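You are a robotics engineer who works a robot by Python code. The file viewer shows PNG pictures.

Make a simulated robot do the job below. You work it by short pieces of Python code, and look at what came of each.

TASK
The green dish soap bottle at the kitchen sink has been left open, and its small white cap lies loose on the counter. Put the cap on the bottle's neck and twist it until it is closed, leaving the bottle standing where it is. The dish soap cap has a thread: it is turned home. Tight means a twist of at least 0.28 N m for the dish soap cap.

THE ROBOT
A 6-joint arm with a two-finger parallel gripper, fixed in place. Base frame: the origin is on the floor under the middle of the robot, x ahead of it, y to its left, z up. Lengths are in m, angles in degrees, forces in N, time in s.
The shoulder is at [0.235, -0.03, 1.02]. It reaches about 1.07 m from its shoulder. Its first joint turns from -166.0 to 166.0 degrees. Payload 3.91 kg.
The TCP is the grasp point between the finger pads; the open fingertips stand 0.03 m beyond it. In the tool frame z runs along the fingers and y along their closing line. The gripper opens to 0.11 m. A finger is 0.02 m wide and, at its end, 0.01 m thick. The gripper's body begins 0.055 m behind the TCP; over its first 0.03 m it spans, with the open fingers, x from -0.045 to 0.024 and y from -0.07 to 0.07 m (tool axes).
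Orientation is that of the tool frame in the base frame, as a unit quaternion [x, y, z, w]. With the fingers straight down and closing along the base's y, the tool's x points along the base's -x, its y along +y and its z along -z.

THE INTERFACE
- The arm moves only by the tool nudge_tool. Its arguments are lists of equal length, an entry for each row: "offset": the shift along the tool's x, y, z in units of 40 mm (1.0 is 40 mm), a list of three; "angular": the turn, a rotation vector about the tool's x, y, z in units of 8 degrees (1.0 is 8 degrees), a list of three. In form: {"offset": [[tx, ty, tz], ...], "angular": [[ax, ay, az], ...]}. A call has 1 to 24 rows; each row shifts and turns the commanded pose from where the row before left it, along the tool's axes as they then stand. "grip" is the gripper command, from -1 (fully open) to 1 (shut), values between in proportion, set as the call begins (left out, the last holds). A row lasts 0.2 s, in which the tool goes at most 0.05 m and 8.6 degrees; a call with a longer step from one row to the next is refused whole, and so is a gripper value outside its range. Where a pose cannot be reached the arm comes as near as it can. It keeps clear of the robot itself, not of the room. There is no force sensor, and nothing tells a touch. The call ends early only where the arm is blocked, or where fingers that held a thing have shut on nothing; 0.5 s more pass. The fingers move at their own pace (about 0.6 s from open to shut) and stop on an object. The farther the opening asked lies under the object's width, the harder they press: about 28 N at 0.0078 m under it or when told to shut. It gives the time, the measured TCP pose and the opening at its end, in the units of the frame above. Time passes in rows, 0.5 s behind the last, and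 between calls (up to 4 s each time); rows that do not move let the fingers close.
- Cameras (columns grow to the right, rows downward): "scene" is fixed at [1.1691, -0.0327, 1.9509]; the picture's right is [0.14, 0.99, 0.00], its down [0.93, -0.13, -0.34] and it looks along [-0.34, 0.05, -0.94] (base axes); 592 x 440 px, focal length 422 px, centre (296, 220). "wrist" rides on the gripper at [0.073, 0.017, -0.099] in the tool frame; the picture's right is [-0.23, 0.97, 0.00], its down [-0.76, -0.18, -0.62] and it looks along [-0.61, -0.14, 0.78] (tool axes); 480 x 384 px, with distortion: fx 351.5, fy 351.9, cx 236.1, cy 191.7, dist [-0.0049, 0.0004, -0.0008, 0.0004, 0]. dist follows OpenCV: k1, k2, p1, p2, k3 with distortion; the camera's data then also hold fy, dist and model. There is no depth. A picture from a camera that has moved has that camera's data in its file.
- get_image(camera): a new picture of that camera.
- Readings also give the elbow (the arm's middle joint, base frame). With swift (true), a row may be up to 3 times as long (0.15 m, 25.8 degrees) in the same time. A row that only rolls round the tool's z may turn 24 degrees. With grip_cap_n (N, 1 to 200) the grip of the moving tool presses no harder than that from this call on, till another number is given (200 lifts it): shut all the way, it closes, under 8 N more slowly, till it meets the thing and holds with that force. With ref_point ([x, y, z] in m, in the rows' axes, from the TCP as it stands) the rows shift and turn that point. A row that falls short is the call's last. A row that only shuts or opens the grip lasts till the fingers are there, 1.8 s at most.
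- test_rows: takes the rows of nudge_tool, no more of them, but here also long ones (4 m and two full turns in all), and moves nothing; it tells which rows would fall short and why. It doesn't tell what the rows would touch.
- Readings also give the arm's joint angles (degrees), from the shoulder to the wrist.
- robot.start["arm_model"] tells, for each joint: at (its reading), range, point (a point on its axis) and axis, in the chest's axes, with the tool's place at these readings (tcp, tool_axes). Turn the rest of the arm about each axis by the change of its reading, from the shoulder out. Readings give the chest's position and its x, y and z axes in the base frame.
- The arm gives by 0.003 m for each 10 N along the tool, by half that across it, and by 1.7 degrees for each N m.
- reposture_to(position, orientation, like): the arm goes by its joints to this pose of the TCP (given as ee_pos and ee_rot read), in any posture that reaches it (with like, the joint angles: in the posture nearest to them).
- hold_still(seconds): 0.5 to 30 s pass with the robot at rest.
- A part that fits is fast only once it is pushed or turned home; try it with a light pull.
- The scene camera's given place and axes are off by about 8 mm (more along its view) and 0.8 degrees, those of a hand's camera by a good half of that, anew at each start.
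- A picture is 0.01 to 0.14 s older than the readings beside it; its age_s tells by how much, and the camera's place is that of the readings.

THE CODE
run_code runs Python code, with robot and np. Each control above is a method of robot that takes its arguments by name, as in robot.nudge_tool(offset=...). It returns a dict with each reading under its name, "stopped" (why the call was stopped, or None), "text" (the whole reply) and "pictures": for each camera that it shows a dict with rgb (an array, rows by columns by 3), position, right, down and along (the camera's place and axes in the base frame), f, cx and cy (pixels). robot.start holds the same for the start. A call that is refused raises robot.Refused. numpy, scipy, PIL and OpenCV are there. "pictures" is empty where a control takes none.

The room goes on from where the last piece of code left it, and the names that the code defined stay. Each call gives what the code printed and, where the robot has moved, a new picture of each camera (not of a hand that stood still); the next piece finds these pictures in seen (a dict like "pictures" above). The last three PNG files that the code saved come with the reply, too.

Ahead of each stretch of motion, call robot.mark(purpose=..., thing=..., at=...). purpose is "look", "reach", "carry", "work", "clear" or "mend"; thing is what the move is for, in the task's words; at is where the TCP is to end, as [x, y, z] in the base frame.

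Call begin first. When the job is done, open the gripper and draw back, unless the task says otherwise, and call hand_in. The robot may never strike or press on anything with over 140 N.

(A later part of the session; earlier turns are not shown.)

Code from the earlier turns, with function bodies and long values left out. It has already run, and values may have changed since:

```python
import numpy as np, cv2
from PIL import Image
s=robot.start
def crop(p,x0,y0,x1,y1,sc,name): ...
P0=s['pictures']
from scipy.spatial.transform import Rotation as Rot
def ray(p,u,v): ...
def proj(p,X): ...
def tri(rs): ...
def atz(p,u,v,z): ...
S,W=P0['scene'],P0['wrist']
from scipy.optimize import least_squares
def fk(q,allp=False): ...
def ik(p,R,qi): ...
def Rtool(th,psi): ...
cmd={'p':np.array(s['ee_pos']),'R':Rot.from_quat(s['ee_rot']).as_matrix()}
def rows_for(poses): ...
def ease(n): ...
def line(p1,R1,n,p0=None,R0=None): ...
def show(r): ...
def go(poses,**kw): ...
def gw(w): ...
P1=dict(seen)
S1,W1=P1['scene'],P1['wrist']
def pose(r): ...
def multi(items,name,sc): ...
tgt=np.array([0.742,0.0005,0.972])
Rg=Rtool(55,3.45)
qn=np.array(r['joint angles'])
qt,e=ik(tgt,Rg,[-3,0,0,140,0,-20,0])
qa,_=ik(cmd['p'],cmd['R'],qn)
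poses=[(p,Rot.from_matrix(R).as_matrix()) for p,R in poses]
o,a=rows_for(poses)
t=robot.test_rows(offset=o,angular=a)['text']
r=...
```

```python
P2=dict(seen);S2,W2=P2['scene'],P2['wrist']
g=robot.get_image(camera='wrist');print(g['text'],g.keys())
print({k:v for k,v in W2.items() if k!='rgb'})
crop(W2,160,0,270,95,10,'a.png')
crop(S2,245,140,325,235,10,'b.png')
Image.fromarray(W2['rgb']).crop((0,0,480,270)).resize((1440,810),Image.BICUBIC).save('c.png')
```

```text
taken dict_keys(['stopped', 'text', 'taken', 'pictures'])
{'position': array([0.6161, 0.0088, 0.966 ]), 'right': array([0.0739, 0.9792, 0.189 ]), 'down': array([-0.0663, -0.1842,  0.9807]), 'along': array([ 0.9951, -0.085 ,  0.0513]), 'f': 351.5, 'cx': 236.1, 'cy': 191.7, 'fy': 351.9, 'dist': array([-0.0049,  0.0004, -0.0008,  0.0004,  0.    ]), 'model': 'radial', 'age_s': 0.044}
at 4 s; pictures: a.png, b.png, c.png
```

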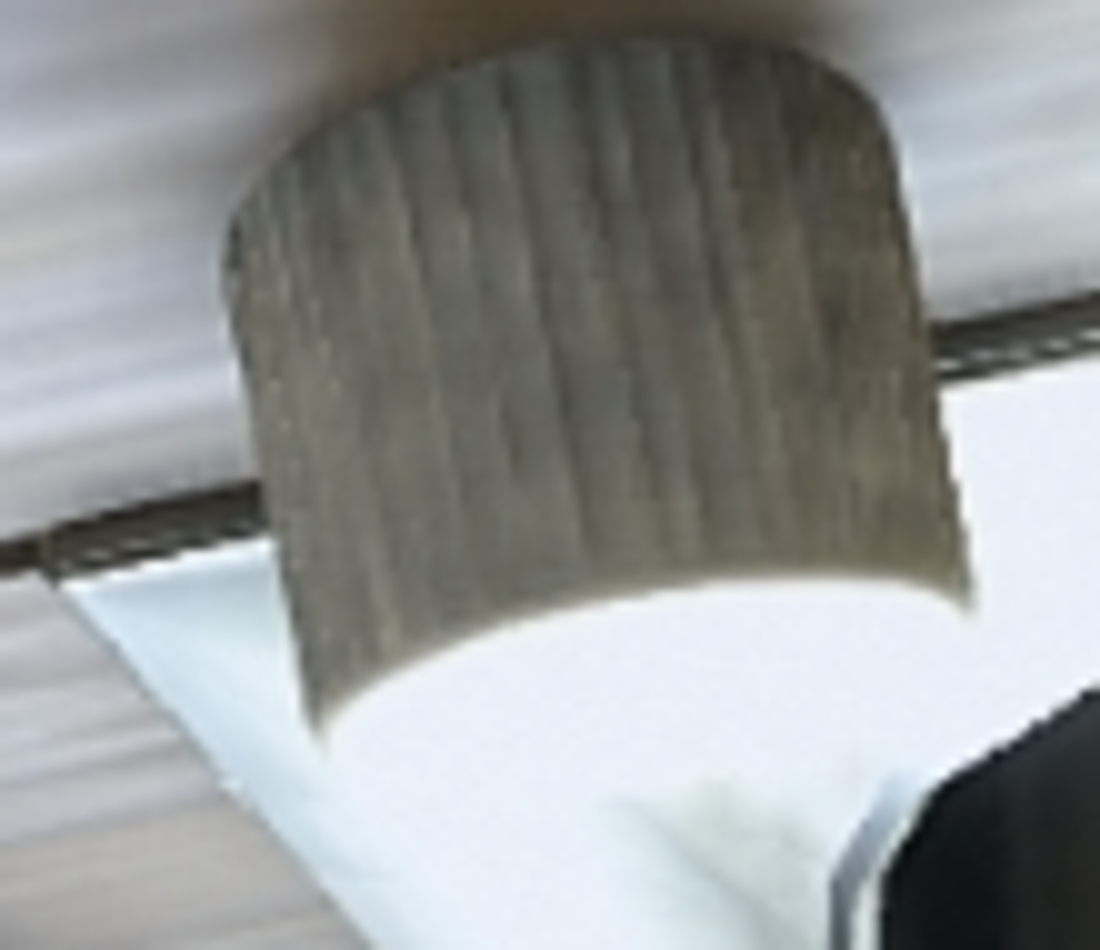

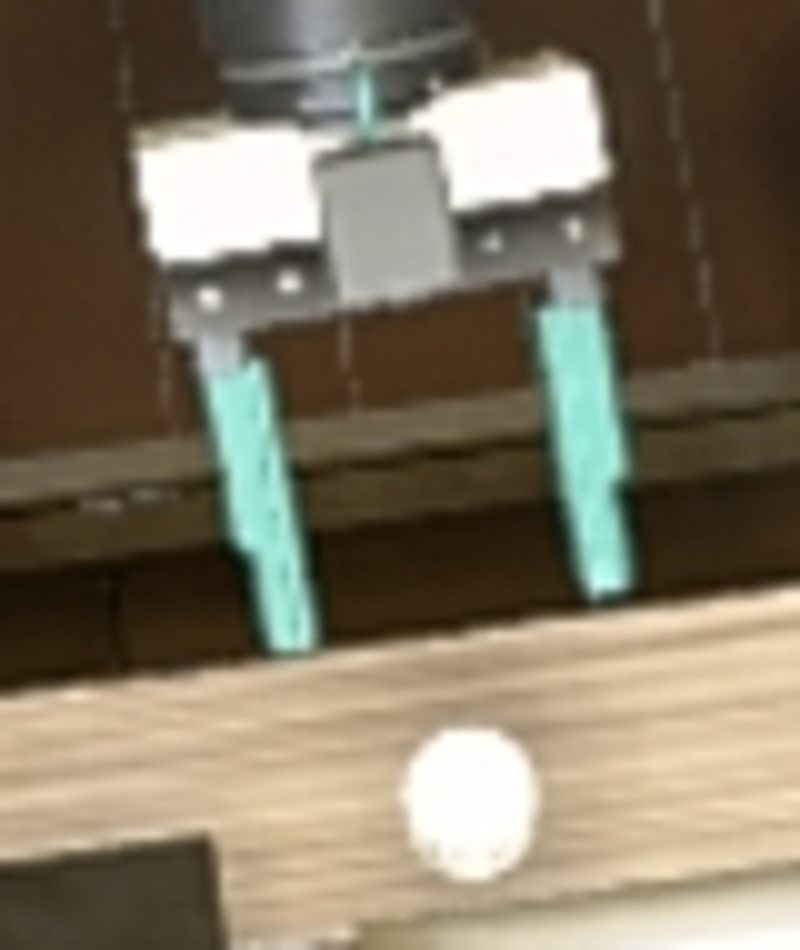

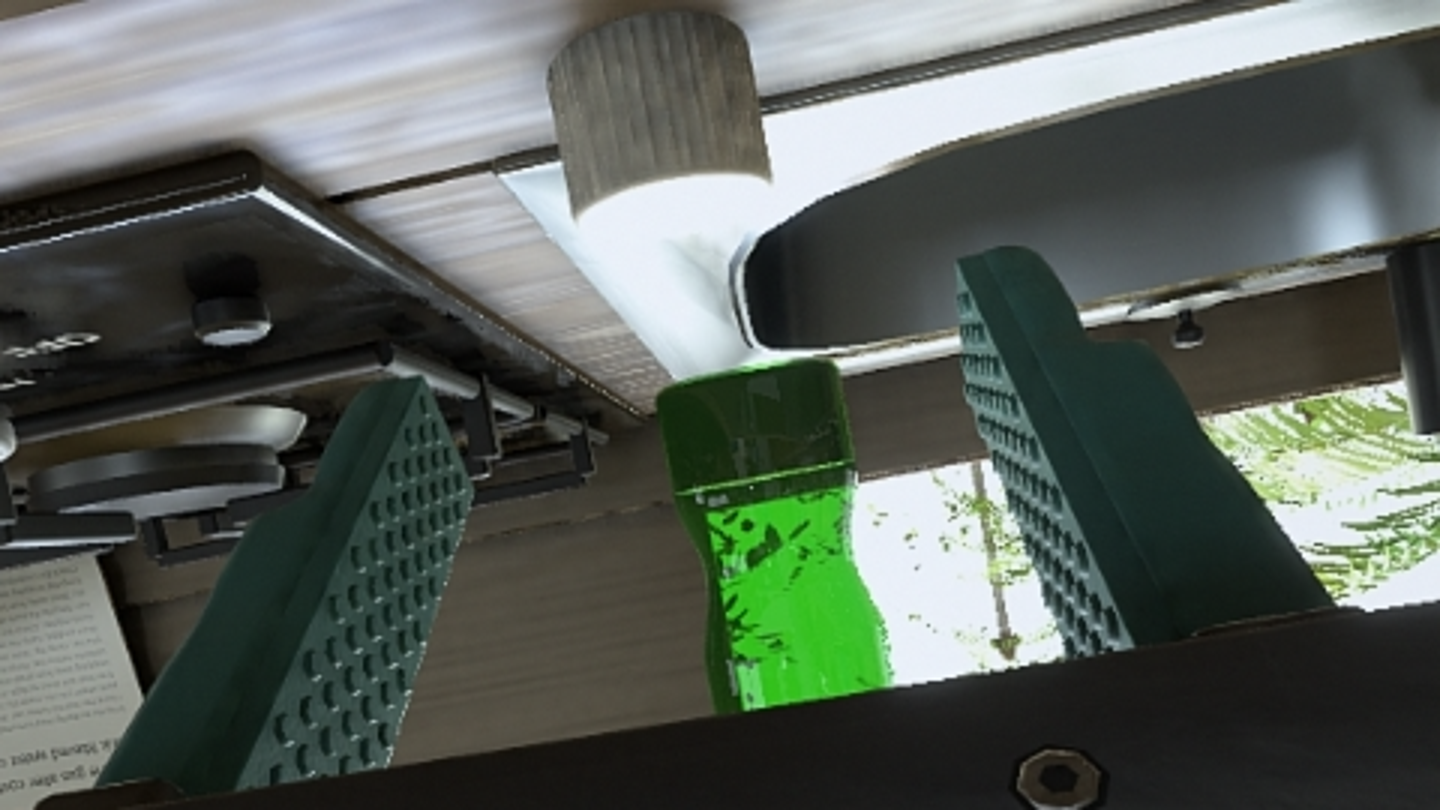

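```python
Cn=np.array([0.0734,0.0168,-0.0992])
Rn=np.array([[-0.227,0.974,0.001],[-0.7615,-0.177,-0.6235],[-0.607,-0.1423,0.7818]]).T
U,_,Vt=np.linalg.svd(Rn);Rn=U@Vt
def camR(c):
    U,_,Vt=np.linalg.svd(np.stack([c['right'],c['down'],c['along']],1));return U@Vt
def toolpose(c):
    R=camR(c)@Rn.T;return c['position']-R@Cn,R
def mk(c,p,R):
    d=dict(c);d['position']=p;d['right'],d['down'],d['along']=R.T;return d
def fixw(c,x):
    p,R=toolpose(c);return mk(c,p+R@(Cn+x[:3]),R@Rot.from_rotvec(x[3:6]).as_matrix()@Rn)
def fixs(c,x): return mk(c,c['position']+x[:3],Rot.from_rotvec(x[3:6]).as_matrix()@camR(c))
TH=np.linspace(0,2*np.pi,181)
def circ(c,rad,ax=None):
    P=np.stack([rad*np.cos(TH),rad*np.sin(TH),0*TH],1)
    if ax is not None:P=P@Rot.from_rotvec([ax[0],ax[1],0]).as_matrix().T
    return np.array(c)+P
def dcurve(C,pt):
    a,b=C[:-1],C[1:];d=b-a;t=np.clip(((pt-a)*d).sum(1)/(d*d).sum(1),0,1);e=pt-(a+d*t[:,None]);n=np.linalg.norm(e,axis=1);i=n.argmin()
    return n[i]*np.sign(d[i,0]*e[i,1]-d[i,1]*e[i,0])
def dsil(c,pt,xy,rad,ax=(0,0,1),z=1.0):
    o,d=ray(c,*pt);n=np.cross(d,ax);n/=np.linalg.norm(n);X=np.array([xy[0],xy[1],z])
    return (abs((X-o)@n)-rad)/np.linalg.norm(X-o)*c['f']
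def px(o,sc,l): return [np.array(o)+np.array(p)/sc for p in l]
Ws=[W,W1,W2];Wd=[.1098,.0699,.0699]
tipsW={0:[(95.7,134.8),(116,172.3),(373.2,75.2),(373.0,121.5)],1:[(141.4,125.0),(158.4,164.3),(319.0,86.3),(322.4,131.5)]}
tipsS={1:[(235+315/12,90+842/12),(235+683/12,90+792/12)],2:[(245+31.9,140+65.4),(245+58.7,140+60.4)]}
feats={'sink':({'S':(262+300/16,195+598/16),0:(266+170/16,70+730/16),2:(166.0,58.5)},[.823,-.03,.9]),
 'hob':({'S':(266.2,223.3),0:(253.2,103.3),2:(87.3,62.5)},[.792,-.065,.9]),
 'btn':({'S':(254.5,244),0:(239.5,138.8),2:(78.5,110.5)},[.84,-.1,.91]),
 'k1':({'S':(183.6,252.3),0:(143.3,161)},[.8465,-.2795,.92]),
 'k2':({'S':(222.7,246.5),0:(195.7,150)},[.845,-.18,.92]),
 'neck':({'S':(319.6,372.2),1:(255+512/16,140+660/16)},[1.175,.004,1.16]),
 'plug':({'S':(421.3,374.3),1:(404,11.5),2:(395.7,113)},[1.2,.26,.92]),
 'drain':({'S':(368,300.3),0:(377,140.5)},[1,.17,.75])}
fn=list(feats)
capb2=px((160,0),10,[(235,215),(300,140),(400,88),(520,52),(660,33),(780,45),(860,88)])
capt2=px((160,0),10,[(345,705),(430,660),(550,617),(680,587),(800,575),(900,580),(950,595)])
caps2=px((160,0),10,[(228,310),(250,420),(280,570),(305,700),(900,170),(922,290),(945,420),(968,560)])
capt0=px((266,70),16,[(312,530),(345,450),(410,388),(500,365),(590,390),(648,480),(630,580),(345,625)])
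def res(x):
    xw,xs=x[:6],x[6:12];tz,th=x[12:14];cx,cy,z0,h,rad=x[14:19];F=x[19:].reshape(-1,3)
    cw=[fixw(c,xw) for c in Ws];cs=fixs(S,xs)
    o=list(xw[:3]/.004)+list(xw[3:]/.008)+list(xs[:3]/.008)+list(xs[3:]/.014)+[(tz-.03)/.003,(th-.01)/.002]
    for i,l in tipsW.items():
        p,R=toolpose(Ws[i]);T=np.array([[sx*th,sy*Wd[i]/2,tz] for sy in(-1,1) for sx in (1,-1)])
        o+=list(((proj(cw[i],p+T@R.T)-l)/.5).ravel())
    for i,l in tipsS.items():
        p,R=toolpose(Ws[i]);T=np.array([[-th,sy*Wd[i]/2,tz] for sy in(-1,1)])
        o+=list(((proj(cs,p+T@R.T)-l)/.5).ravel())
    for k,X in zip(fn,F):
        for c,uv in feats[k][0].items(): o+=list((proj(cs if c=='S' else cw[c],X)[0]-uv)/(0.5 if c=='S' else 1))
    o+=[dcurve(proj(cw[2],circ([cx,cy,z0],rad)),p) for p in capb2]+[dcurve(proj(cw[2],circ([cx,cy,z0+h],rad)),p) for p in capt2]
    o+=[dsil(cw[2],p,(cx,cy),rad,z=z0) for p in caps2]+[dcurve(proj(cw[0],circ([cx,cy,z0+h],rad)),p) for p in capt0]
    o+=list((proj(cs,[cx,cy,z0+h])[0]-(262+482/16,195+386/16))/.5)
    return np.array(o)
x0=np.r_[np.zeros(12),.03,.01,.7975,.004,.895,.025,.017,np.ravel([feats[k][1] for k in fn])]
sol=least_squares(res,x0,loss='soft_l1',x_scale=.002);X=sol.x
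sd=np.sqrt(np.diag(np.linalg.inv(sol.jac.T@sol.jac)))
print('w',X[:6],sd[:6]);print('s',X[6:12],sd[6:12]);print('tip',X[12:14],sd[12:14]);print('cap',X[14:19],sd[14:19])
for k,f in zip(fn,X[19:].reshape(-1,3)):print(k,f)
print(sol.fun.round(1))
```

```text
w [-0.008   0.      0.0045  0.0001  0.0042 -0.0027] [0.0007 0.0003 0.0027 0.0018 0.0057 0.0016]
s [-0.0012 -0.0025 -0.0004 -0.0076 -0.0043 -0.0082] [0.0065 0.0042 0.0049 0.0041 0.006  0.0034]
tip [0.0316 0.0096] [0.0024 0.0001]
cap [0.8039 0.0003 0.8813 0.0281 0.0171] [0.0029 0.0003 0.0014 0.0009 0.0003]
sink [ 0.8265 -0.033   0.8973]
hob [ 0.797  -0.0665  0.9013]
btn [ 0.8515 -0.103   0.9089]
k1 [ 0.8499 -0.283   0.9192]
k2 [ 0.8491 -0.1838  0.9189]
neck [ 1.178  -0.0002  1.1627]
plug [1.2193 0.2397 0.9208]
drain [1.0145 0.1839 0.749 ]
[-2.   0.   1.1  0.   0.5 -0.3 -0.1 -0.3 -0.  -0.5 -0.3 -0.6  0.5 -0.2
  0.   0.  -0.1  0.1  0.8 -0.7  0.1  0.2  0.3 -0.2  0.6 -0.8 -1.6  1.
 -0.5  0.3 -1.6 -0.   0.5 -0.3 -0.5 -0.3  0.  -0.9 -0.   0.1  0.3 -0.1
 -0.1  0.   0.8 -0.2  1.3  1.6 -0.5 -0.   0.7  0.   0.8  0.6 -0.6  0.
  0.2  0.  -0.3  0.   0.2  0.  -0.2  0.   0.1 -0.  -0.2  0.  -0.2  0.2
 -0.2 -0.3  0.6  0.3 -0.5  0.2  1.  -0.1  9.8  0.6 -5.9 -8.5 -6.1  1.2
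  9.6  5.4 -0.4 -4.3 -4.9 -2.3  2.7  6.8  0.2  0.1 -0.  -0.  -0.2 -0.2
 -0.2 -0.4 -0.4 -0.9 -0.8 -0.6 -0.   0.5  0.7 -0.1 -0.2  3.9]
at 4 s; pictures: none, as the robot has not moved
```

```python
import inspect
def res(x):
    xw,xs=x[:6],x[6:12];tz,th=x[12:14];cx,cy,z0,h,rad=x[14:19];F=x[19:].reshape(-1,3)
    cw=[fixw(c,xw) for c in Ws];cs=fixs(S,xs)
    o=list(xw[:3]/.004)+list(xw[3:]/.008)+list(xs[:3]/.008)+list(xs[3:]/.014)+[(tz-.03)/.003,(th-.01)/.002]
    for i,l in tipsW.items():
        p,R=toolpose(Ws[i]);T=np.array([[sx*th,sy*Wd[i]/2,tz] for sy in(-1,1) for sx in (1,-1)])
        o+=list(((proj(cw[i],p+T@R.T)-l)/.5).ravel())
    for i,l in tipsS.items():
        p,R=toolpose(Ws[i]);T=np.array([[-th,sy*Wd[i]/2,tz] for sy in(-1,1)])
        o+=list(((proj(cs,p+T@R.T)-l)/.5).ravel())
    for k,X in zip(fn,F):
        for c,uv in feats[k][0].items(): o+=list((proj(cs if c=='S' else cw[c],X)[0]-uv)/(0.5 if c=='S' else 1))
    o+=[dcurve(proj(cw[2],circ([cx,cy,z0],rad)[40:141]),p) for p in capb2]+[dcurve(proj(cw[2],circ([cx,cy,z0+h],rad)[40:141]),p) for p in capt2]
    o+=[dsil(cw[2],p,(cx,cy),rad,z=z0) for p in caps2]+[dcurve(proj(cw[0],circ([cx,cy,z0+h],rad)),p) for p in capt0]
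    o+=list((proj(cs,[cx,cy,z0+h])[0]-(262+482/16,195+386/16))/.5)
    return np.array(o)
x0=X.copy();x0[14:19]=[.80,0,.895,.026,.017]
sol=least_squares(res,x0,loss='soft_l1',x_scale=.002);X=sol.x
sd=np.sqrt(np.diag(np.linalg.inv(sol.jac.T@sol.jac)))
print('w',X[:6],sd[:6]);print('s',X[6:12],sd[6:12]);print('tip',X[12:14],sd[12:14]);print('cap',X[14:19],sd[14:19])
for k,f in zip(fn,X[19:].reshape(-1,3)):print(k,f)
print(sol.fun.round(1))
print(toolpose(W2)[0],cmd['p'],toolpose(g['pictures']['wrist'])[0])
```

```text
w [-0.008  -0.0001  0.0032 -0.0007  0.0045 -0.0029] [0.0007 0.0003 0.0024 0.0017 0.005  0.0016]
s [-0.0014 -0.0023 -0.0005 -0.0073 -0.0032 -0.007 ] [0.0065 0.0043 0.0048 0.0041 0.0059 0.0033]
tip [0.0303 0.0096] [0.0021 0.0001]
cap [0.8006 0.0003 0.8945 0.0244 0.0168] [0.0022 0.0003 0.0011 0.0003 0.0002]
sink [ 0.8255 -0.033   0.8981]
hob [ 0.7959 -0.0665  0.9021]
btn [ 0.8505 -0.103   0.9096]
k1 [ 0.8493 -0.2825  0.9211]
k2 [ 0.8484 -0.1834  0.921 ]
neck [1.1768 0.0002 1.1633]
plug [1.2175 0.2399 0.9216]
drain [1.013  0.1837 0.7523]
[-2.  -0.   0.8 -0.1  0.6 -0.4 -0.2 -0.3 -0.1 -0.5 -0.2 -0.5  0.1 -0.2
  0.   0.1 -0.2  0.2  0.8 -0.7  0.   0.1  0.4 -0.2  0.6 -0.7 -1.5  1.
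 -0.5  0.2 -1.5 -0.1  0.6 -0.3 -0.5 -0.2  0.1 -0.7  0.   0.3 -0.  -0.7
  0.   0.1  0.8 -0.1  1.   1.  -0.5 -0.   0.7  0.2  0.5  0.1 -0.5  0.1
  0.2  0.  -0.4  0.1  0.2  0.  -0.3  0.1  0.1 -0.  -0.2  0.  -0.2  0.2
 -0.2 -0.3  0.7  0.3 -0.5  0.2  0.9 -0.1 -0.3  0.2  0.1 -0.   0.2  0.1
 -0.5  0.4 -0.2 -0.2  0.   0.1  0.1  0.   0.2  0.1  0.   0.   0.1  0.1
  0.  -0.2 -0.1 -0.5 -0.2 -0.1  0.2  0.3  0.3 -0.2 -0.5  0.3]
[ 0.7402 -0.0008  0.9695] [0.742  0.0005 0.972 ] [ 0.7402 -0.0008  0.9695]
at 4 s; pictures: none, as the robot has not moved
```

```python
XW,XS=X[:6].copy(),X[6:12].copy()
tgt=np.array([0.7885,0.0008,0.9255])
robot.mark(purpose='reach',thing='dish soap cap',at=tgt.tolist())
r=go(line(tgt,Rg,6),grip=gw(0.056))
```

```text
t 6.0 stopped None pos [0.7872, 0.0001, 0.9244] err mm [-1.3 -0.7 -1.1] rot err [ 0.21 -0.33 -0.11] w 0.0558 q [-3.0, 17.8, 0.0, 138.1, -0.5, -31.1, 0.4]
at 6 s; pictures: scene, wrist
```

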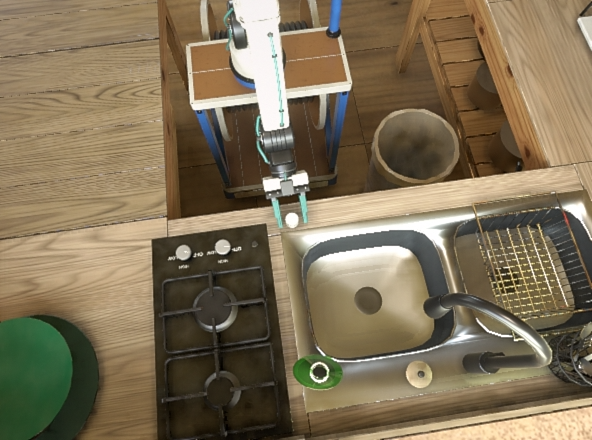

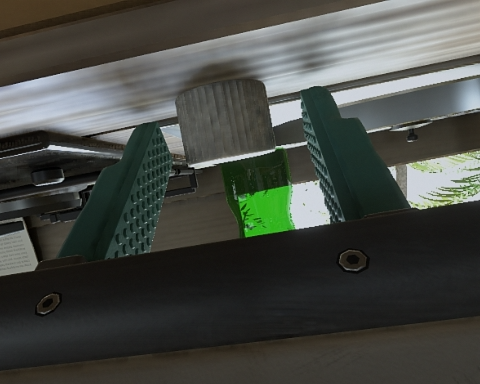

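```python
P3=dict(seen);S3,W3=P3['scene'],P3['wrist']
def overlay(c,curves,box,sc,name,pts=None):
    im=np.array(Image.fromarray(c['rgb']).crop(box).resize(((box[2]-box[0])*sc,(box[3]-box[1])*sc),Image.BICUBIC))
    for C in curves:
        uv=(proj(c,C)-box[:2])*sc
        cv2.polylines(im,[np.round(uv).astype(np.int32)],False,(255,0,0),1,cv2.LINE_AA)
    Image.fromarray(im).save(name)
def pads(p,R,w): return [p+np.array([[.0096,sy*w/2,-.01],[.0096,sy*w/2,X[12]],[-.0096,sy*w/2,X[12]],[-.0096,sy*w/2,-.01]])@R.T for sy in(-1,1)]
cx,cy,z0,h,rad=X[14:19];p,R=toolpose(W3);print(p)
cur=[circ([cx,cy,z0],rad),circ([cx,cy,z0+h],rad)]+pads(p,R,.0558)
overlay(fixw(W3,XW),cur,(140,60,330,190),6,'a.png');overlay(fixs(S3,XS),cur,(260,170,325,240),14,'b.png')
crop(W3,165,70,285,180,9,'c.png')
print('cap bottom in tool',R.T@(np.array([cx,cy,z0])-p))
```

```text
[ 0.7868 -0.0009  0.9222]
cap bottom in tool [0.0148 0.0003 0.0272]
at 6 s; pictures: a.png, b.png, c.png
```

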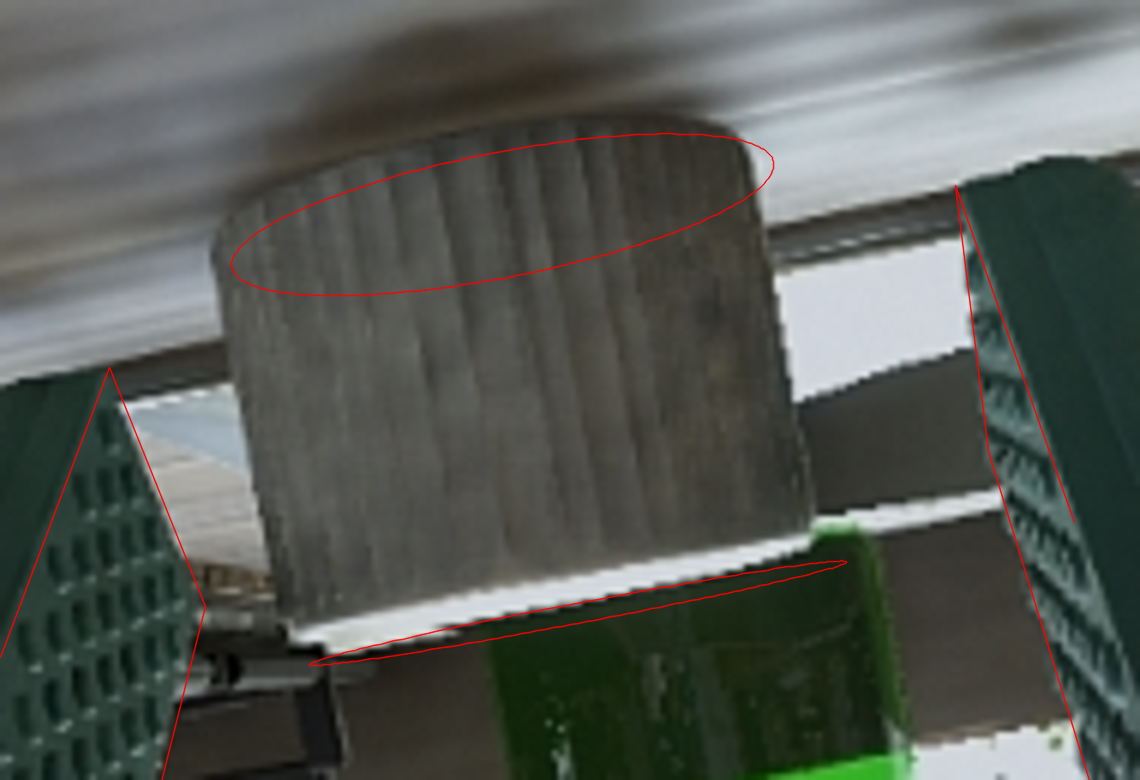

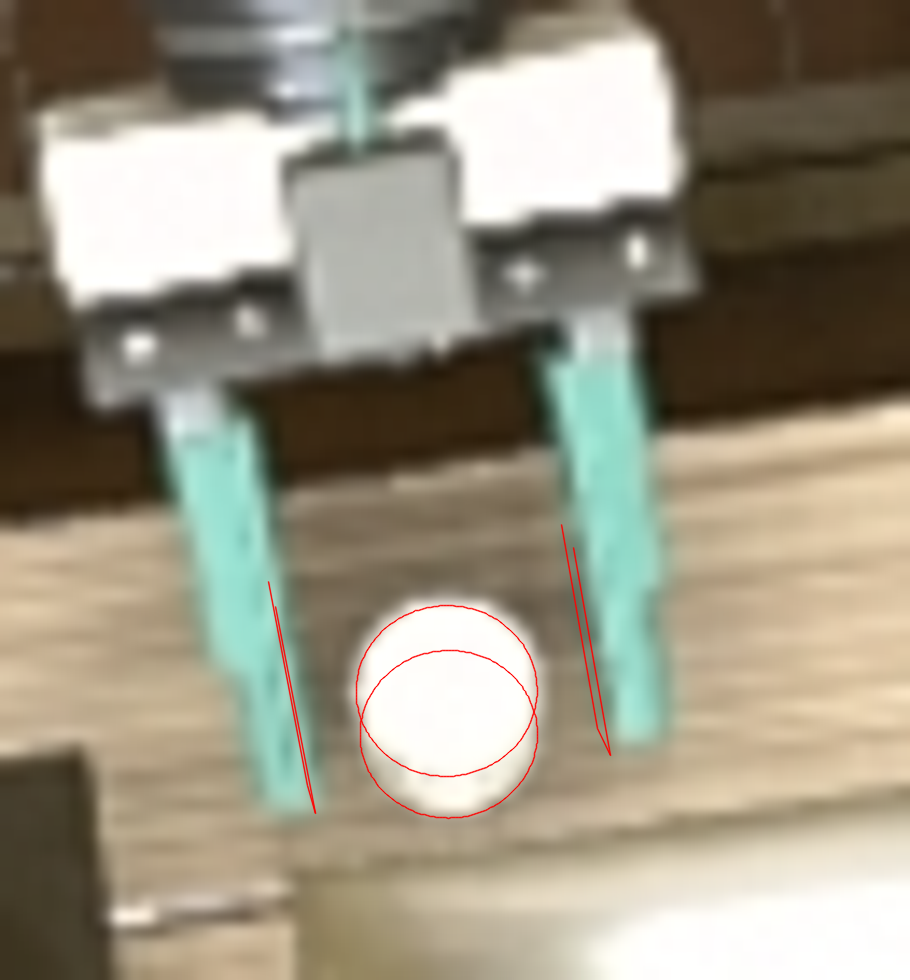

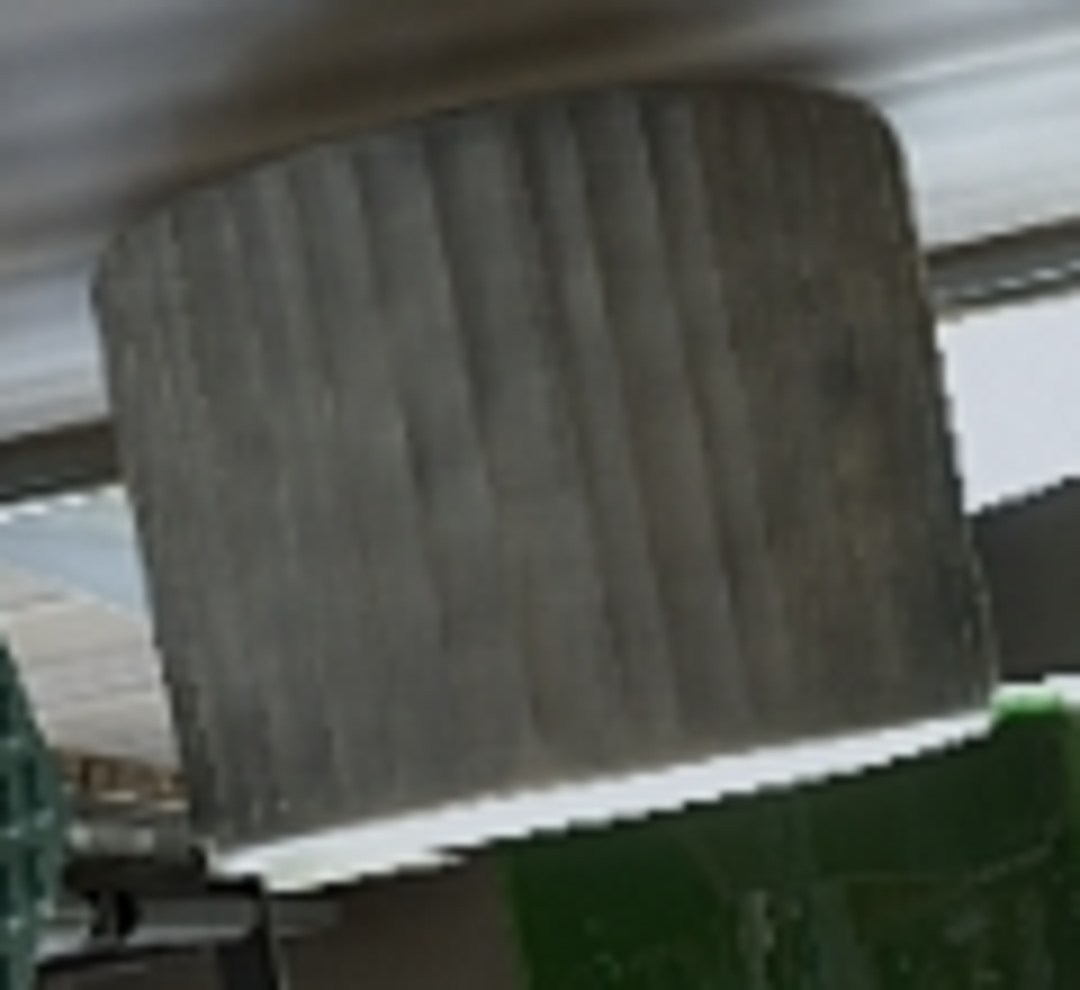

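```python
tgt=cmd['p']+[0,-.001,-.001]
r=go(line(tgt,Rg,2)+[(tgt,Rg)]*3,grip=1)
print('spout low',tri([ray(S,425,308),ray(W1,449,91)]),tri([ray(fixs(S,XS),425,308),ray(fixw(W1,XW),449,91)]))
o,d=ray(fixw(W1,XW),478,195);print('spout edge higher',o+d*(1.085-o[0])/d[0])
cb=np.array([0.0150,0,0.0275])
for zb in (1.178,1.15,1.14):
    for psi in (48,45,42,38,-36,-40,-43):
        R=Rtool(55,psi);p=np.array([1.177,0.001,zb])-R@cb
        q,e=ik(p,R,[0,55,0,30,np.sign(psi)*45,60,-np.sign(psi)*60]);print(zb,psi,q.round(0),round(e,3),fk(q,True)[2][5].round(3))
```

```text
t 7.6 stopped None pos [0.7865, -0.001, 0.9233] err mm [-2.  -0.8 -1.2] rot err [ 0.21 -0.33 -0.11] w 0.0325 q [-2.9, 17.9, 0.0, 138.0, -0.8, -31.2, 0.5]
spout low (array([1.0864, 0.2381, 1.0801]), [0.0069, 0.0069]) (array([1.0885, 0.2327, 1.0815]), [0.0028, 0.0028])
spout edge higher [1.085  0.2436 1.2232]
1.178 48 [  7.  64.   0.  11.  45.  70. -57.] 1.188 [ 1.041 -0.131  1.316]
1.178 45 [  7.  64.   0.  11.  43.  69. -54.] 0.68 [ 1.04  -0.126  1.319]
1.178 42 [  6.  64.   0.  11.  41.  68. -51.] 0.193 [ 1.04  -0.12   1.322]
1.178 38 [  6.  57.   0.  24.  41.  60. -52.] 0.0 [ 1.034 -0.111  1.324]
1.178 -36 [-10.  60.   0.  19. -41.  63.  52.] 0.0 [1.03  0.108 1.324]
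1.178 -40 [-10.  64.   0.  11. -43.  68.  53.] 0.483 [1.032 0.116 1.321]
1.178 -43 [-11.  64.   0.  11. -44.  69.  56.] 0.983 [1.032 0.121 1.318]
1.15 48 [  7.  66.   0.  11.  45.  70. -58.] 0.529 [ 1.049 -0.133  1.293]
1.15 45 [  7.  66.   0.  11.  44.  69. -55.] 0.013 [ 1.048 -0.128  1.296]
1.15 42 [  6.  59.   0.  25.  44.  61. -58.] 0.0 [ 1.042 -0.121  1.296]
1.15 38 [  6.  55.   0.  33.  43.  56. -57.] 0.0 [ 1.034 -0.111  1.296]
1.15 -36 [-10.  56.   0.  30. -44.  58.  57.] 0.0 [1.03  0.108 1.296]
1.15 -40 [-10.  61.   0.  20. -44.  65.  58.] 0.0 [1.038 0.118 1.296]
1.15 -43 [-11.  66.   0.  11. -45.  69.  57.] 0.32 [1.04  0.124 1.294]
1.14 48 [  7.  67.   0.  11.  46.  70. -58.] 0.307 [ 1.051 -0.133  1.284]
1.14 45 [  7.  62.   0.  20.  45.  65. -59.] 0.0 [ 1.048 -0.128  1.286]
1.14 42 [  6.  58.   0.  28.  45.  60. -60.] 0.0 [ 1.042 -0.121  1.286]
1.14 38 [  6.  54.   0.  35.  44.  54. -58.] 0.0 [ 1.034 -0.111  1.286]
1.14 -36 [-10.  56.   0.  32. -45.  57.  59.] 0.0 [1.03  0.108 1.286]
1.14 -40 [-10.  60.   0.  24. -45.  63.  60.] 0.0 [1.038 0.118 1.286]
1.14 -43 [-11.  67.   0.  11. -45.  69.  57.] 0.097 [1.043 0.125 1.285]
at 8 s; pictures: scene, wrist
```

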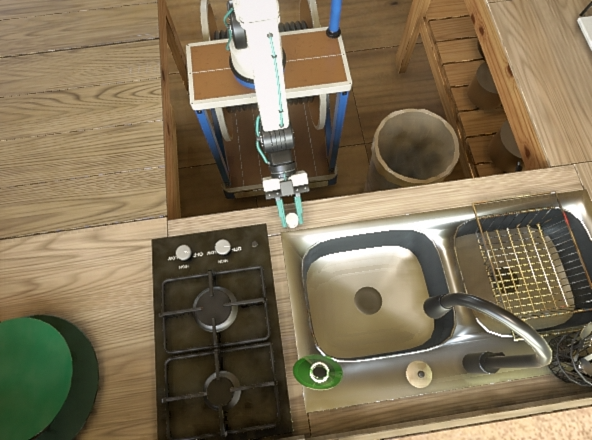

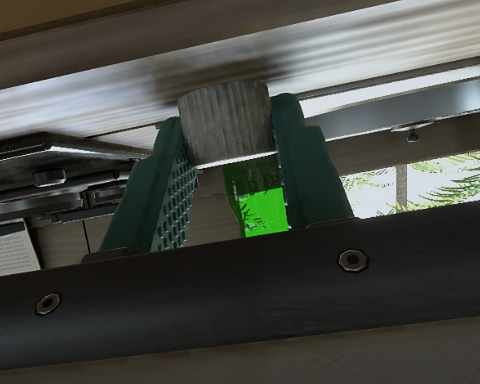

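```python
P4=dict(seen);W4=P4['wrist']
neck=np.array([1.177,0.0005,1.1635])
pe=neck+[-.042,-.012,.018]-Rtool(55,20)@cb
p0=cmd['p'].copy();c1=p0+[0.01,0,.13];c2=pe+[-.16,-.005,.01]
poses=[];q=np.array(r['joint angles'])
for t in ease(16):
    p=(1-t)**3*p0+3*(1-t)**2*t*c1+3*(1-t)*t*t*c2+t**3*pe
    hd=np.degrees(np.arctan2(p[1]+.0303,p[0]-.2354));k=np.clip((t-.72)/.28,0,1);k=k*k*(3-2*k)
    R=Rtool(55,hd*(1-k)+20*k);poses.append((p,R));q,e=ik(p,R,q);print(p.round(3),q.round(0),round(e,3))
o,a=rows_for(poses);t=robot.test_rows(offset=o,angular=a)['text'];print(t,np.linalg.norm(o,axis=1).max(),np.linalg.norm(a,axis=1).max())
if 'every row' in t:
    robot.mark(purpose='carry',thing='dish soap cap',at=(neck+[0,0,-.015]-Rtool(55,40)@cb).tolist())
    r=go(poses)
```

```text
[ 0.79  -0.     0.935] [ -3.  16.   0. 138.  -0. -29.   0.] 0.0
[ 0.794 -0.001  0.958] [ -3.  14.   0. 137.  -0. -25.   0.] 0.0
[ 0.803 -0.002  0.986] [ -3.  11.   0. 134.  -0. -20.   0.] 0.0
[ 0.816 -0.003  1.014] [ -3.   9.   0. 132.  -0. -16.   0.] 0.0
[ 0.833 -0.004  1.042] [ -2.   8.   0. 128.  -0. -11.   0.] 0.0
[ 0.852 -0.006  1.069] [ -2.   8.   0. 124.  -0.  -6.   0.] 0.0
[ 0.874 -0.008  1.095] [ -2.   8.   0. 119.  -0.  -2.   0.] 0.0
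[ 0.899 -0.01   1.12 ] [ -2.  10.   0. 113.   0.   2.  -0.] 0.0
[ 0.926 -0.012  1.142] [ -2.  12.   0. 107.   0.   6.  -0.] 0.0
[ 0.955 -0.014  1.162] [ -1.  14.   0. 101.   0.  10.  -0.] 0.0
[ 0.985 -0.015  1.179] [-1. 17.  0. 95.  0. 13. -0.] 0.0
[ 1.016 -0.016  1.193] [-0. 21.  0. 87.  8. 17. -9.] 0.0
[ 1.049 -0.017  1.203] [  1.  25.   0.  79.  23.  22. -27.] 0.0
[ 1.082 -0.017  1.209] [  3.  31.   0.  70.  32.  29. -40.] 0.0
[ 1.109 -0.017  1.21 ] [  3.  36.   0.  62.  34.  34. -43.] 0.0
[ 1.122 -0.016  1.21 ] [  3.  38.   0.  58.  34.  36. -42.] 0.0
every row is in reach 0.8759463497329654 0.8450622507484002
t 11.3 stopped None pos [1.1212, -0.0162, 1.2069] err mm [-0.7  0.1 -2.7] rot err [-0.19 -0.19 -0.12] w 0.0325 q [3.4, 37.9, 0.0, 58.9, 34.0, 35.3, -42.8]
at 11 s; pictures: scene, wrist
```

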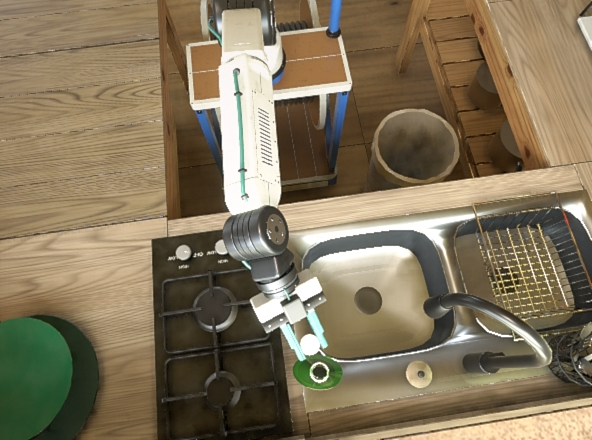

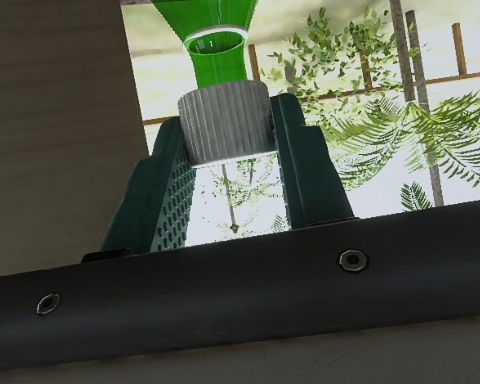

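```python
P5=dict(seen);S5,W5=P5['scene'],P5['wrist'];cmd5=dict(cmd)
def avg(cam,n=6):
    L=[robot.get_image(camera=cam)['pictures'][cam] for _ in range(n)]
    d=dict(L[-1]);d['rgb']=np.mean([l['rgb'] for l in L],0).round().astype('uint8');return d
S5=avg('scene');W5=avg('wrist')
crop(W5,160,0,300,180,6,'a.png');crop(S5,282,320,347,395,14,'b.png')
print(toolpose(W5)[0],cmd['p'])
```

```text
[ 1.1202 -0.0163  1.2071] [ 1.1219 -0.0163  1.2096]
at 11 s; pictures: a.png, b.png
```

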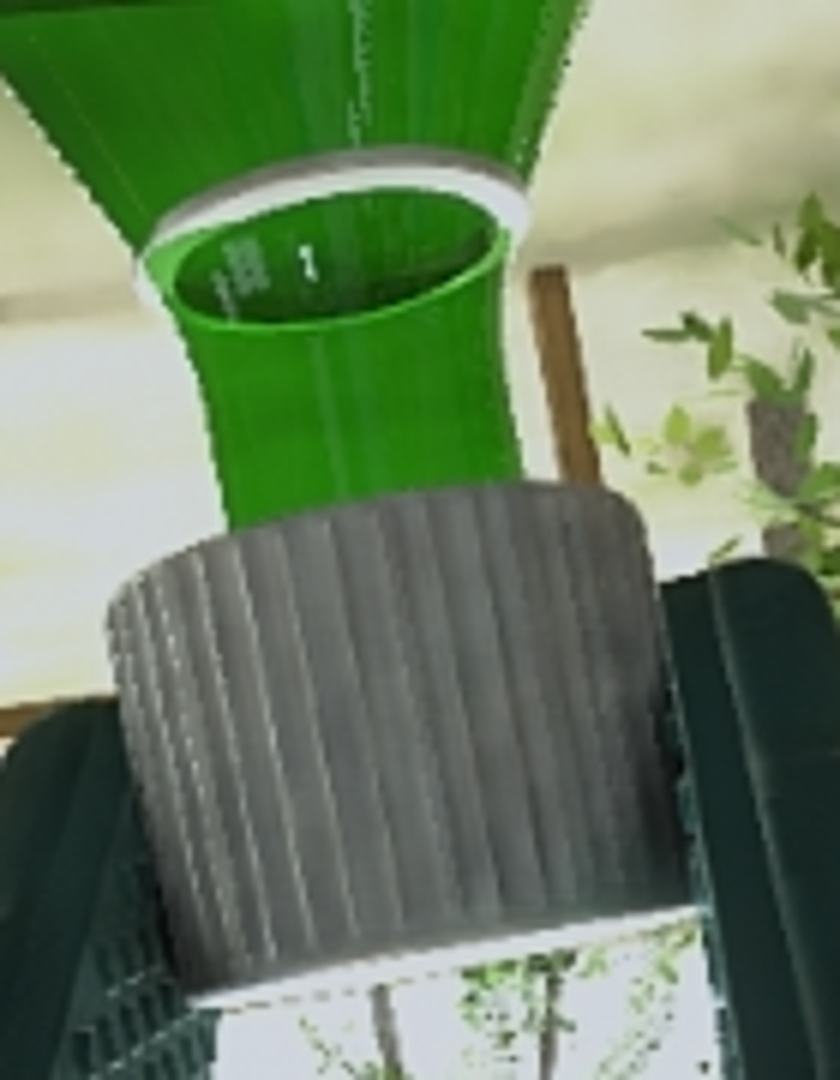

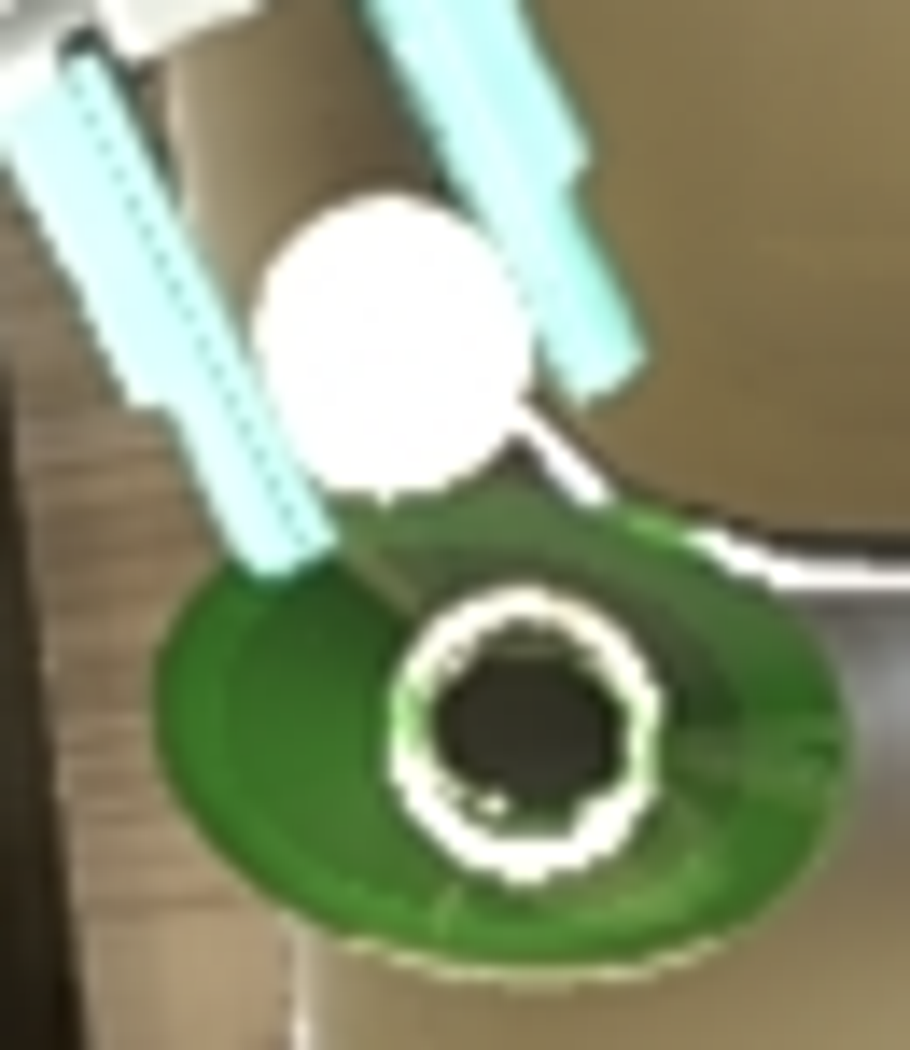

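```python
cw=fixw(W5,XW);cs=fixs(S5,XS);p5,R5=toolpose(W5)
o6=(160,0)
cb5=px(o6,6,[(125,582),(180,550),(235,530),(320,508),(420,488),(520,479),(590,484),(625,500)])
ct5=px(o6,6,[(260,984),(350,964),(450,945),(550,927),(640,912)])
cs5=px(o6,6,[(107,630),(119,695),(648,535),(657,578),(140,800),(178,985),(700,850)])
ringtop=px(o6,6,[(175,233),(230,205),(300,181),(370,168),(440,168),(495,182)])
ringsil=px(o6,6,[(136,285),(529,212)])
necksil=px(o6,6,[(207,420),(217,470),(227,520),(506,370),(514,420),(522,470)])
capS=px((282,320),14,[(390,193),(300,232),(253,335),(270,425),(400,497),(480,465),(535,340),(480,228)])
ringS=px((282,320),14,[(525,588),(430,632),(388,735),(425,835),(525,882),(625,840),(663,730),(622,632)])
def res5(x):
    c=x[:3];ax=x[3:5];rad,h=x[5:7];n=x[7:10];rr,rn=x[10:12];sh=x[12:14];bl=x[14]
    A=Rot.from_rotvec([ax[0],ax[1],0]).apply([0,0,1]);a0=slice(50,151)
    o=[dcurve(proj(cw,circ(c,rad,ax)[a0]),p)/.5 for p in cb5]+[dcurve(proj(cw,circ(c+A*h,rad,ax)[a0]),p)/.5 for p in ct5]
    o+=[dsil(cw,p,c,rad,A,c[2])/(.4 if i<4 else 1.5) for i,p in enumerate(cs5)]
    o+=[dcurve(proj(cw,circ(n,rr)[a0]),p)/.5 for p in ringtop]+[dsil(cw,p,n,rr,z=n[2])/.5 for p in ringsil]+[dsil(cw,p,n,rn,z=n[2])/.5 for p in necksil]
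    o+=[dcurve(proj(cs,circ(c+A*h,rad+bl))+sh,p)/.4 for p in capS]+[dcurve(proj(cs,circ(n,rr+bl))+sh,p)/.4 for p in ringS]
    o+=list(sh/1.5)+[(rad-.0168)/.0002,(bl-.0005)/.0005,(h-.0244)/.0005]+list(ax/.02)
    return np.array(o)
s5=least_squares(res5,np.r_[p5+R5@cb,0,0,.0168,.0244,1.177,0,1.14,.017,.0135,0,0,.0005],x_scale=[.001]*12+[1,1,.001]);x=s5.x
print(x,np.sqrt(np.diag(np.linalg.inv(s5.jac.T@s5.jac))),s5.fun.round(1),sep='\n')
print('cap in tool',R5.T@(x[:3]-p5),'tilt',np.degrees(x[3:5]),'ring-cap',x[7:10]-x[:3])
```

```text
[ 1.1334 -0.0116  1.1787  0.0025 -0.0146  0.0167  0.0243  1.1802  0.0001
  1.1419  0.0167  0.0126  0.3346 -1.6384  0.0008]
[0.0012 0.0003 0.0003 0.0057 0.013  0.0001 0.0002 0.0013 0.0003 0.0005
 0.0002 0.0001 0.2973 0.7166 0.0002]
[ 0.   0.4  0.1 -0.4  0.2  0.6  0.3 -1.7 -0.  -0.  -0.3 -0.1  0.5  0.
  0.1  0.1  0.6 -0.1 -0.4 -0.5 -0.6 -0.7  0.   0.7  0.6 -0.  -1.   0.2
  0.4  0.3  0.1  0.1 -0.3 -0.6  0.5 -0.4 -1.  -0.1 -0.  -0.2 -0.2  0.1
  0.5  0.1  0.6  0.7  0.3  0.1 -0.1  0.1  0.2 -1.1 -0.3  0.6 -0.3  0.1
 -0.7]
cap in tool [ 0.0153 -0.0001  0.0277] tilt [ 0.1418 -0.8342] ring-cap [ 0.0468  0.0117 -0.0369]
at 11 s; pictures: none, as the robot has not moved
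```

```python
cb=np.array([0.0153,-0.0001,0.0277])
ring=cmd['p']+cmd['R']@cb+(x[7:10]-x[:3]);print(ring)
def capp(c,psi,th=55): 
    R=Rtool(th,psi);return (np.array(c)-R@cb,R)
c0=cmd['p']+cmd['R']@cb;c1=ring+[0,0,.027]
poses=[capp(c0+(c1-c0)*np.array([t,t,t*t]),20+16*t) for t in ease(6)]
print(ik(*poses[-1],r['joint angles']))
o,a=rows_for(poses);t=robot.test_rows(offset=o,angular=a)['text'];print(t)
if 'every row' in t: r=go(poses)
S6=avg('scene');W6=avg('wrist');cmd6=dict(cmd)
crop(W6,150,0,290,130,7,'a.png');crop(S6,282,335,347,400,14,'b.png')
```

```text
[1.1818 0.0001 1.1443]
(array([  5.4679,  56.5176,   0.    ,  26.2509,  40.0086,  57.5497,
       -51.1232]), np.float64(1.170244029065368e-13))
every row is in reach
t 13.2 stopped None pos [1.1686, -0.0088, 1.1987] err mm [-1.9 -0.8 -1. ] rot err [-0.11 -0.22  0.19] w 0.0325 q [5.5, 55.8, 0.0, 27.9, 40.4, 56.8, -52.1]
at 13 s; pictures: scene, wrist, a.png, b.png
```

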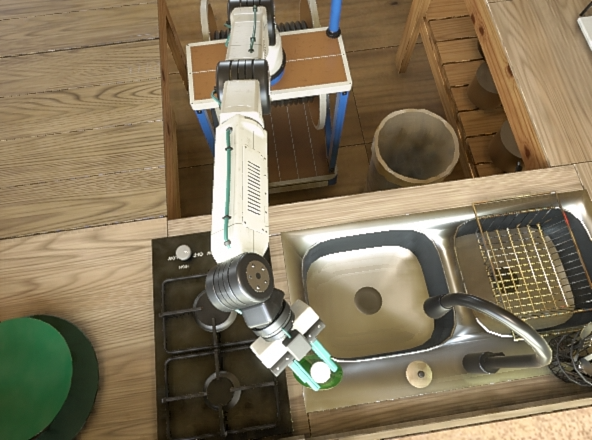

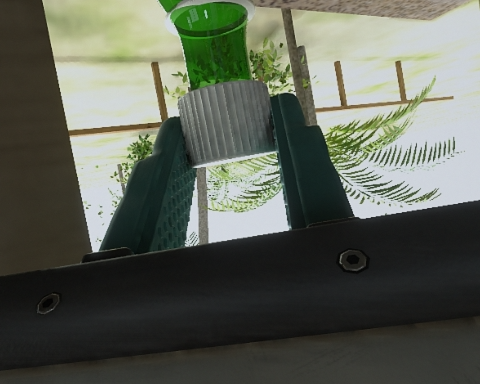

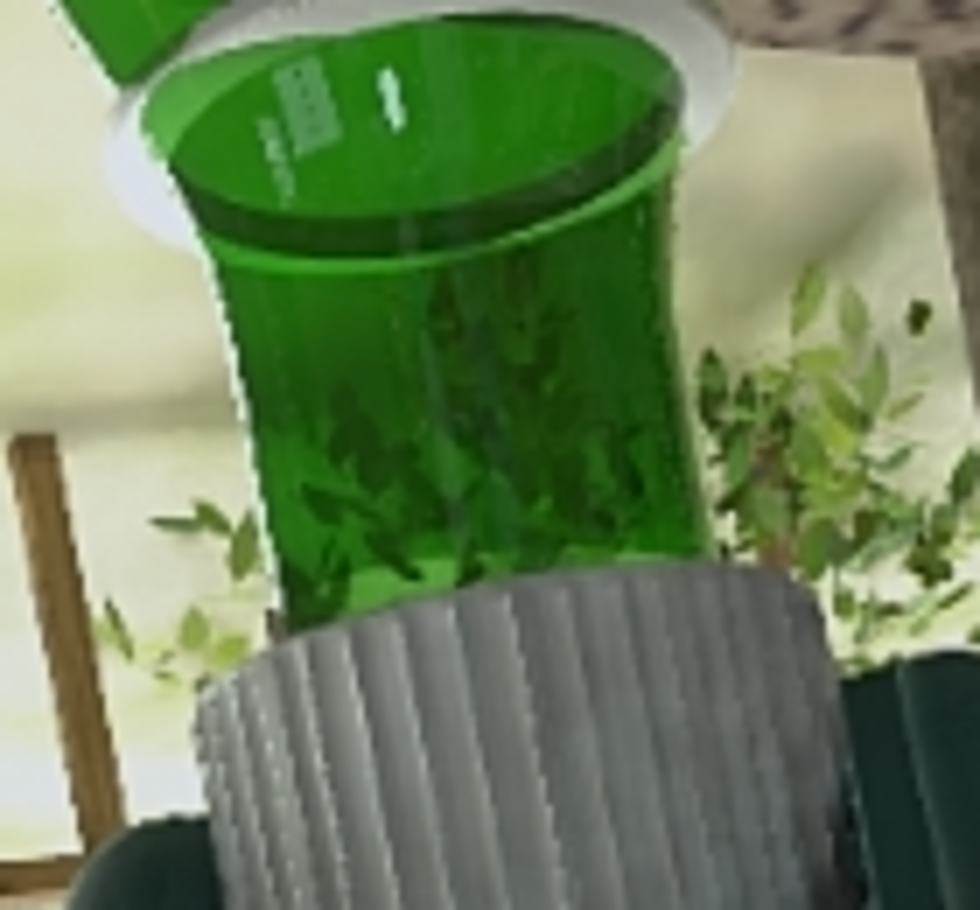

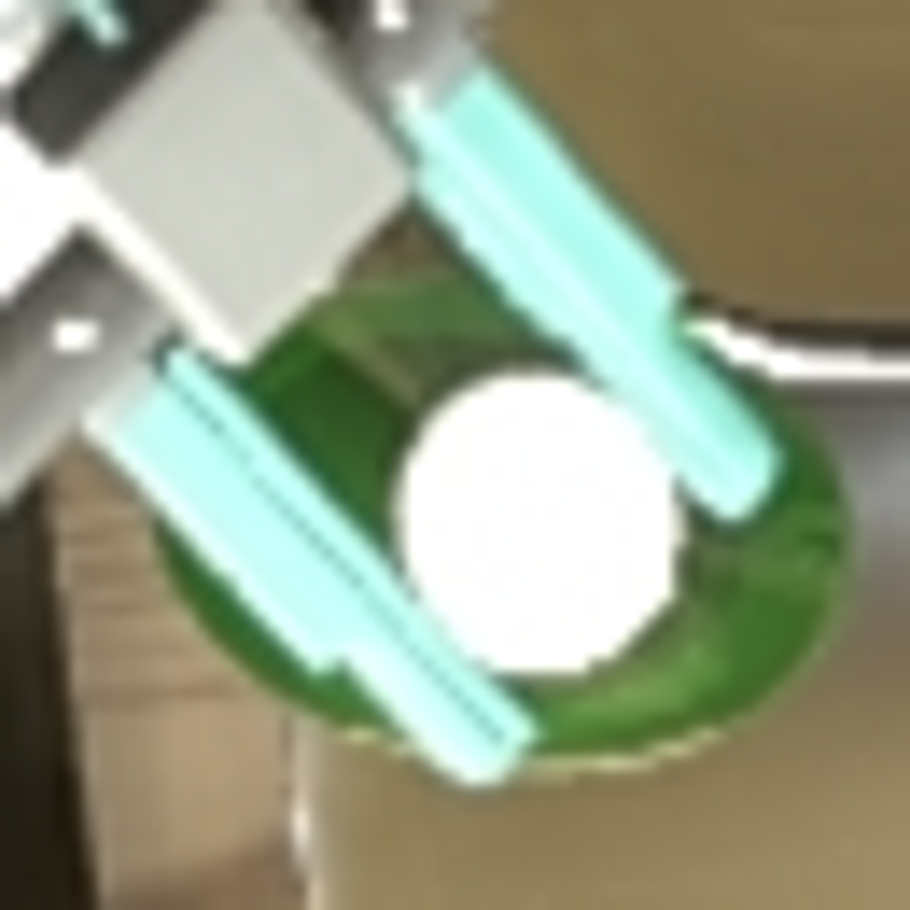

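```python
x5=x.copy()
cw=fixw(W6,XW);cs=fixs(S6,XS);p6,R6=toolpose(W6);c6=p6+R6@cb
ns=px((150,0),7,[(238,370),(258,470),(277,570),(684,400),(698,480),(710,545)])
rp=px((150,0),7,[(104,175),(125,215),(170,243),(738,65),(722,115),(692,147)])
rim=px((150,0),7,[(370,570),(440,558),(520,551),(590,549)])
capS6=px((282,335),14,[(535,368),(440,410),(393,520),(540,678),(630,648),(685,525)])
def rS(c): return [dcurve(proj(cs,circ([c[0],c[1],c6[2]+.0243],.0167+x5[14]))+x5[12:14],p) for p in capS6]
cS=least_squares(rS,c6[:2],x_scale=.001).x;print('scene: ring-cap',x5[7:9]-cS)
def r6(n): return [dsil(cw,p,n,x5[11],z=n[2]) for p in ns]+[dcurve(proj(cw,circ(n[:3],x5[10])),p) for p in rp]+[dcurve(proj(cw,circ([n[0],n[1],n[3]],x5[11])[50:151]),p) for p in rim]
s6=least_squares(r6,np.r_[x5[7:10],1.164],x_scale=.001);print(s6.x,s6.fun.round(1));print('wrist: ring-cap',s6.x[:3]-c6,'neck top - cap bottom',s6.x[3]-c6[2])
```

```text
scene: ring-cap [0.0008 0.0008]
[1.1866 0.0039 1.1397 1.1654] [-1.1 -1.3 -1.4 -1.8 -1.9 -1.8  1.8  0.6 -0.5  3.   1.3  0.1  1.8  0.6
 -0.8 -1.6]
wrist: ring-cap [ 0.0061  0.0038 -0.0304] neck top - cap bottom -0.004670267220222346
at 13 s; pictures: none, as the robot has not moved
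```

```python
def r6(n): return [dsil(cw,p,n,n[3],z=n[2]) for p in ns]+[dcurve(proj(cw,circ(n[:3],x5[10])),p) for p in rp]
s6=least_squares(r6,np.r_[x5[7:10],.0115],x_scale=.001);print(s6.x,s6.fun.round(1));print('wrist: ring-cap',s6.x[:3]-c6)
overlay(cw,[circ(c6,.0167),circ(s6.x[:3],.0167),circ([c6[0],c6[1],s6.x[2]],.0167)[::6]],(150,0,290,130),7,'a.png')
def green(c):
    a=c['rgb'].astype(float);m=(a[...,1]>1.25*a[...,0])&(a[...,1]>1.4*a[...,2]);m[:345]=0;m[400:]=0;m[:,:280]=0;m[:,355:]=0;return m
m=green(S);cnt=max(cv2.findContours(m.astype('uint8'),0,1)[0],key=len);print(cv2.fitEllipse(cv2.convexHull(cnt)))
```

```text
[1.1806 0.0006 1.142  0.0113] [ 0.5  0.3  0.3 -0.4 -0.4 -0.4 -0.6 -0.3 -0.4  0.7  0.5  0.1]
wrist: ring-cap [ 0.0001  0.0005 -0.0281]
((317.4396057128906, 371.5668029785156), (33.3514289855957, 49.22833251953125), 96.35169982910156)
at 13 s; pictures: a.png
```

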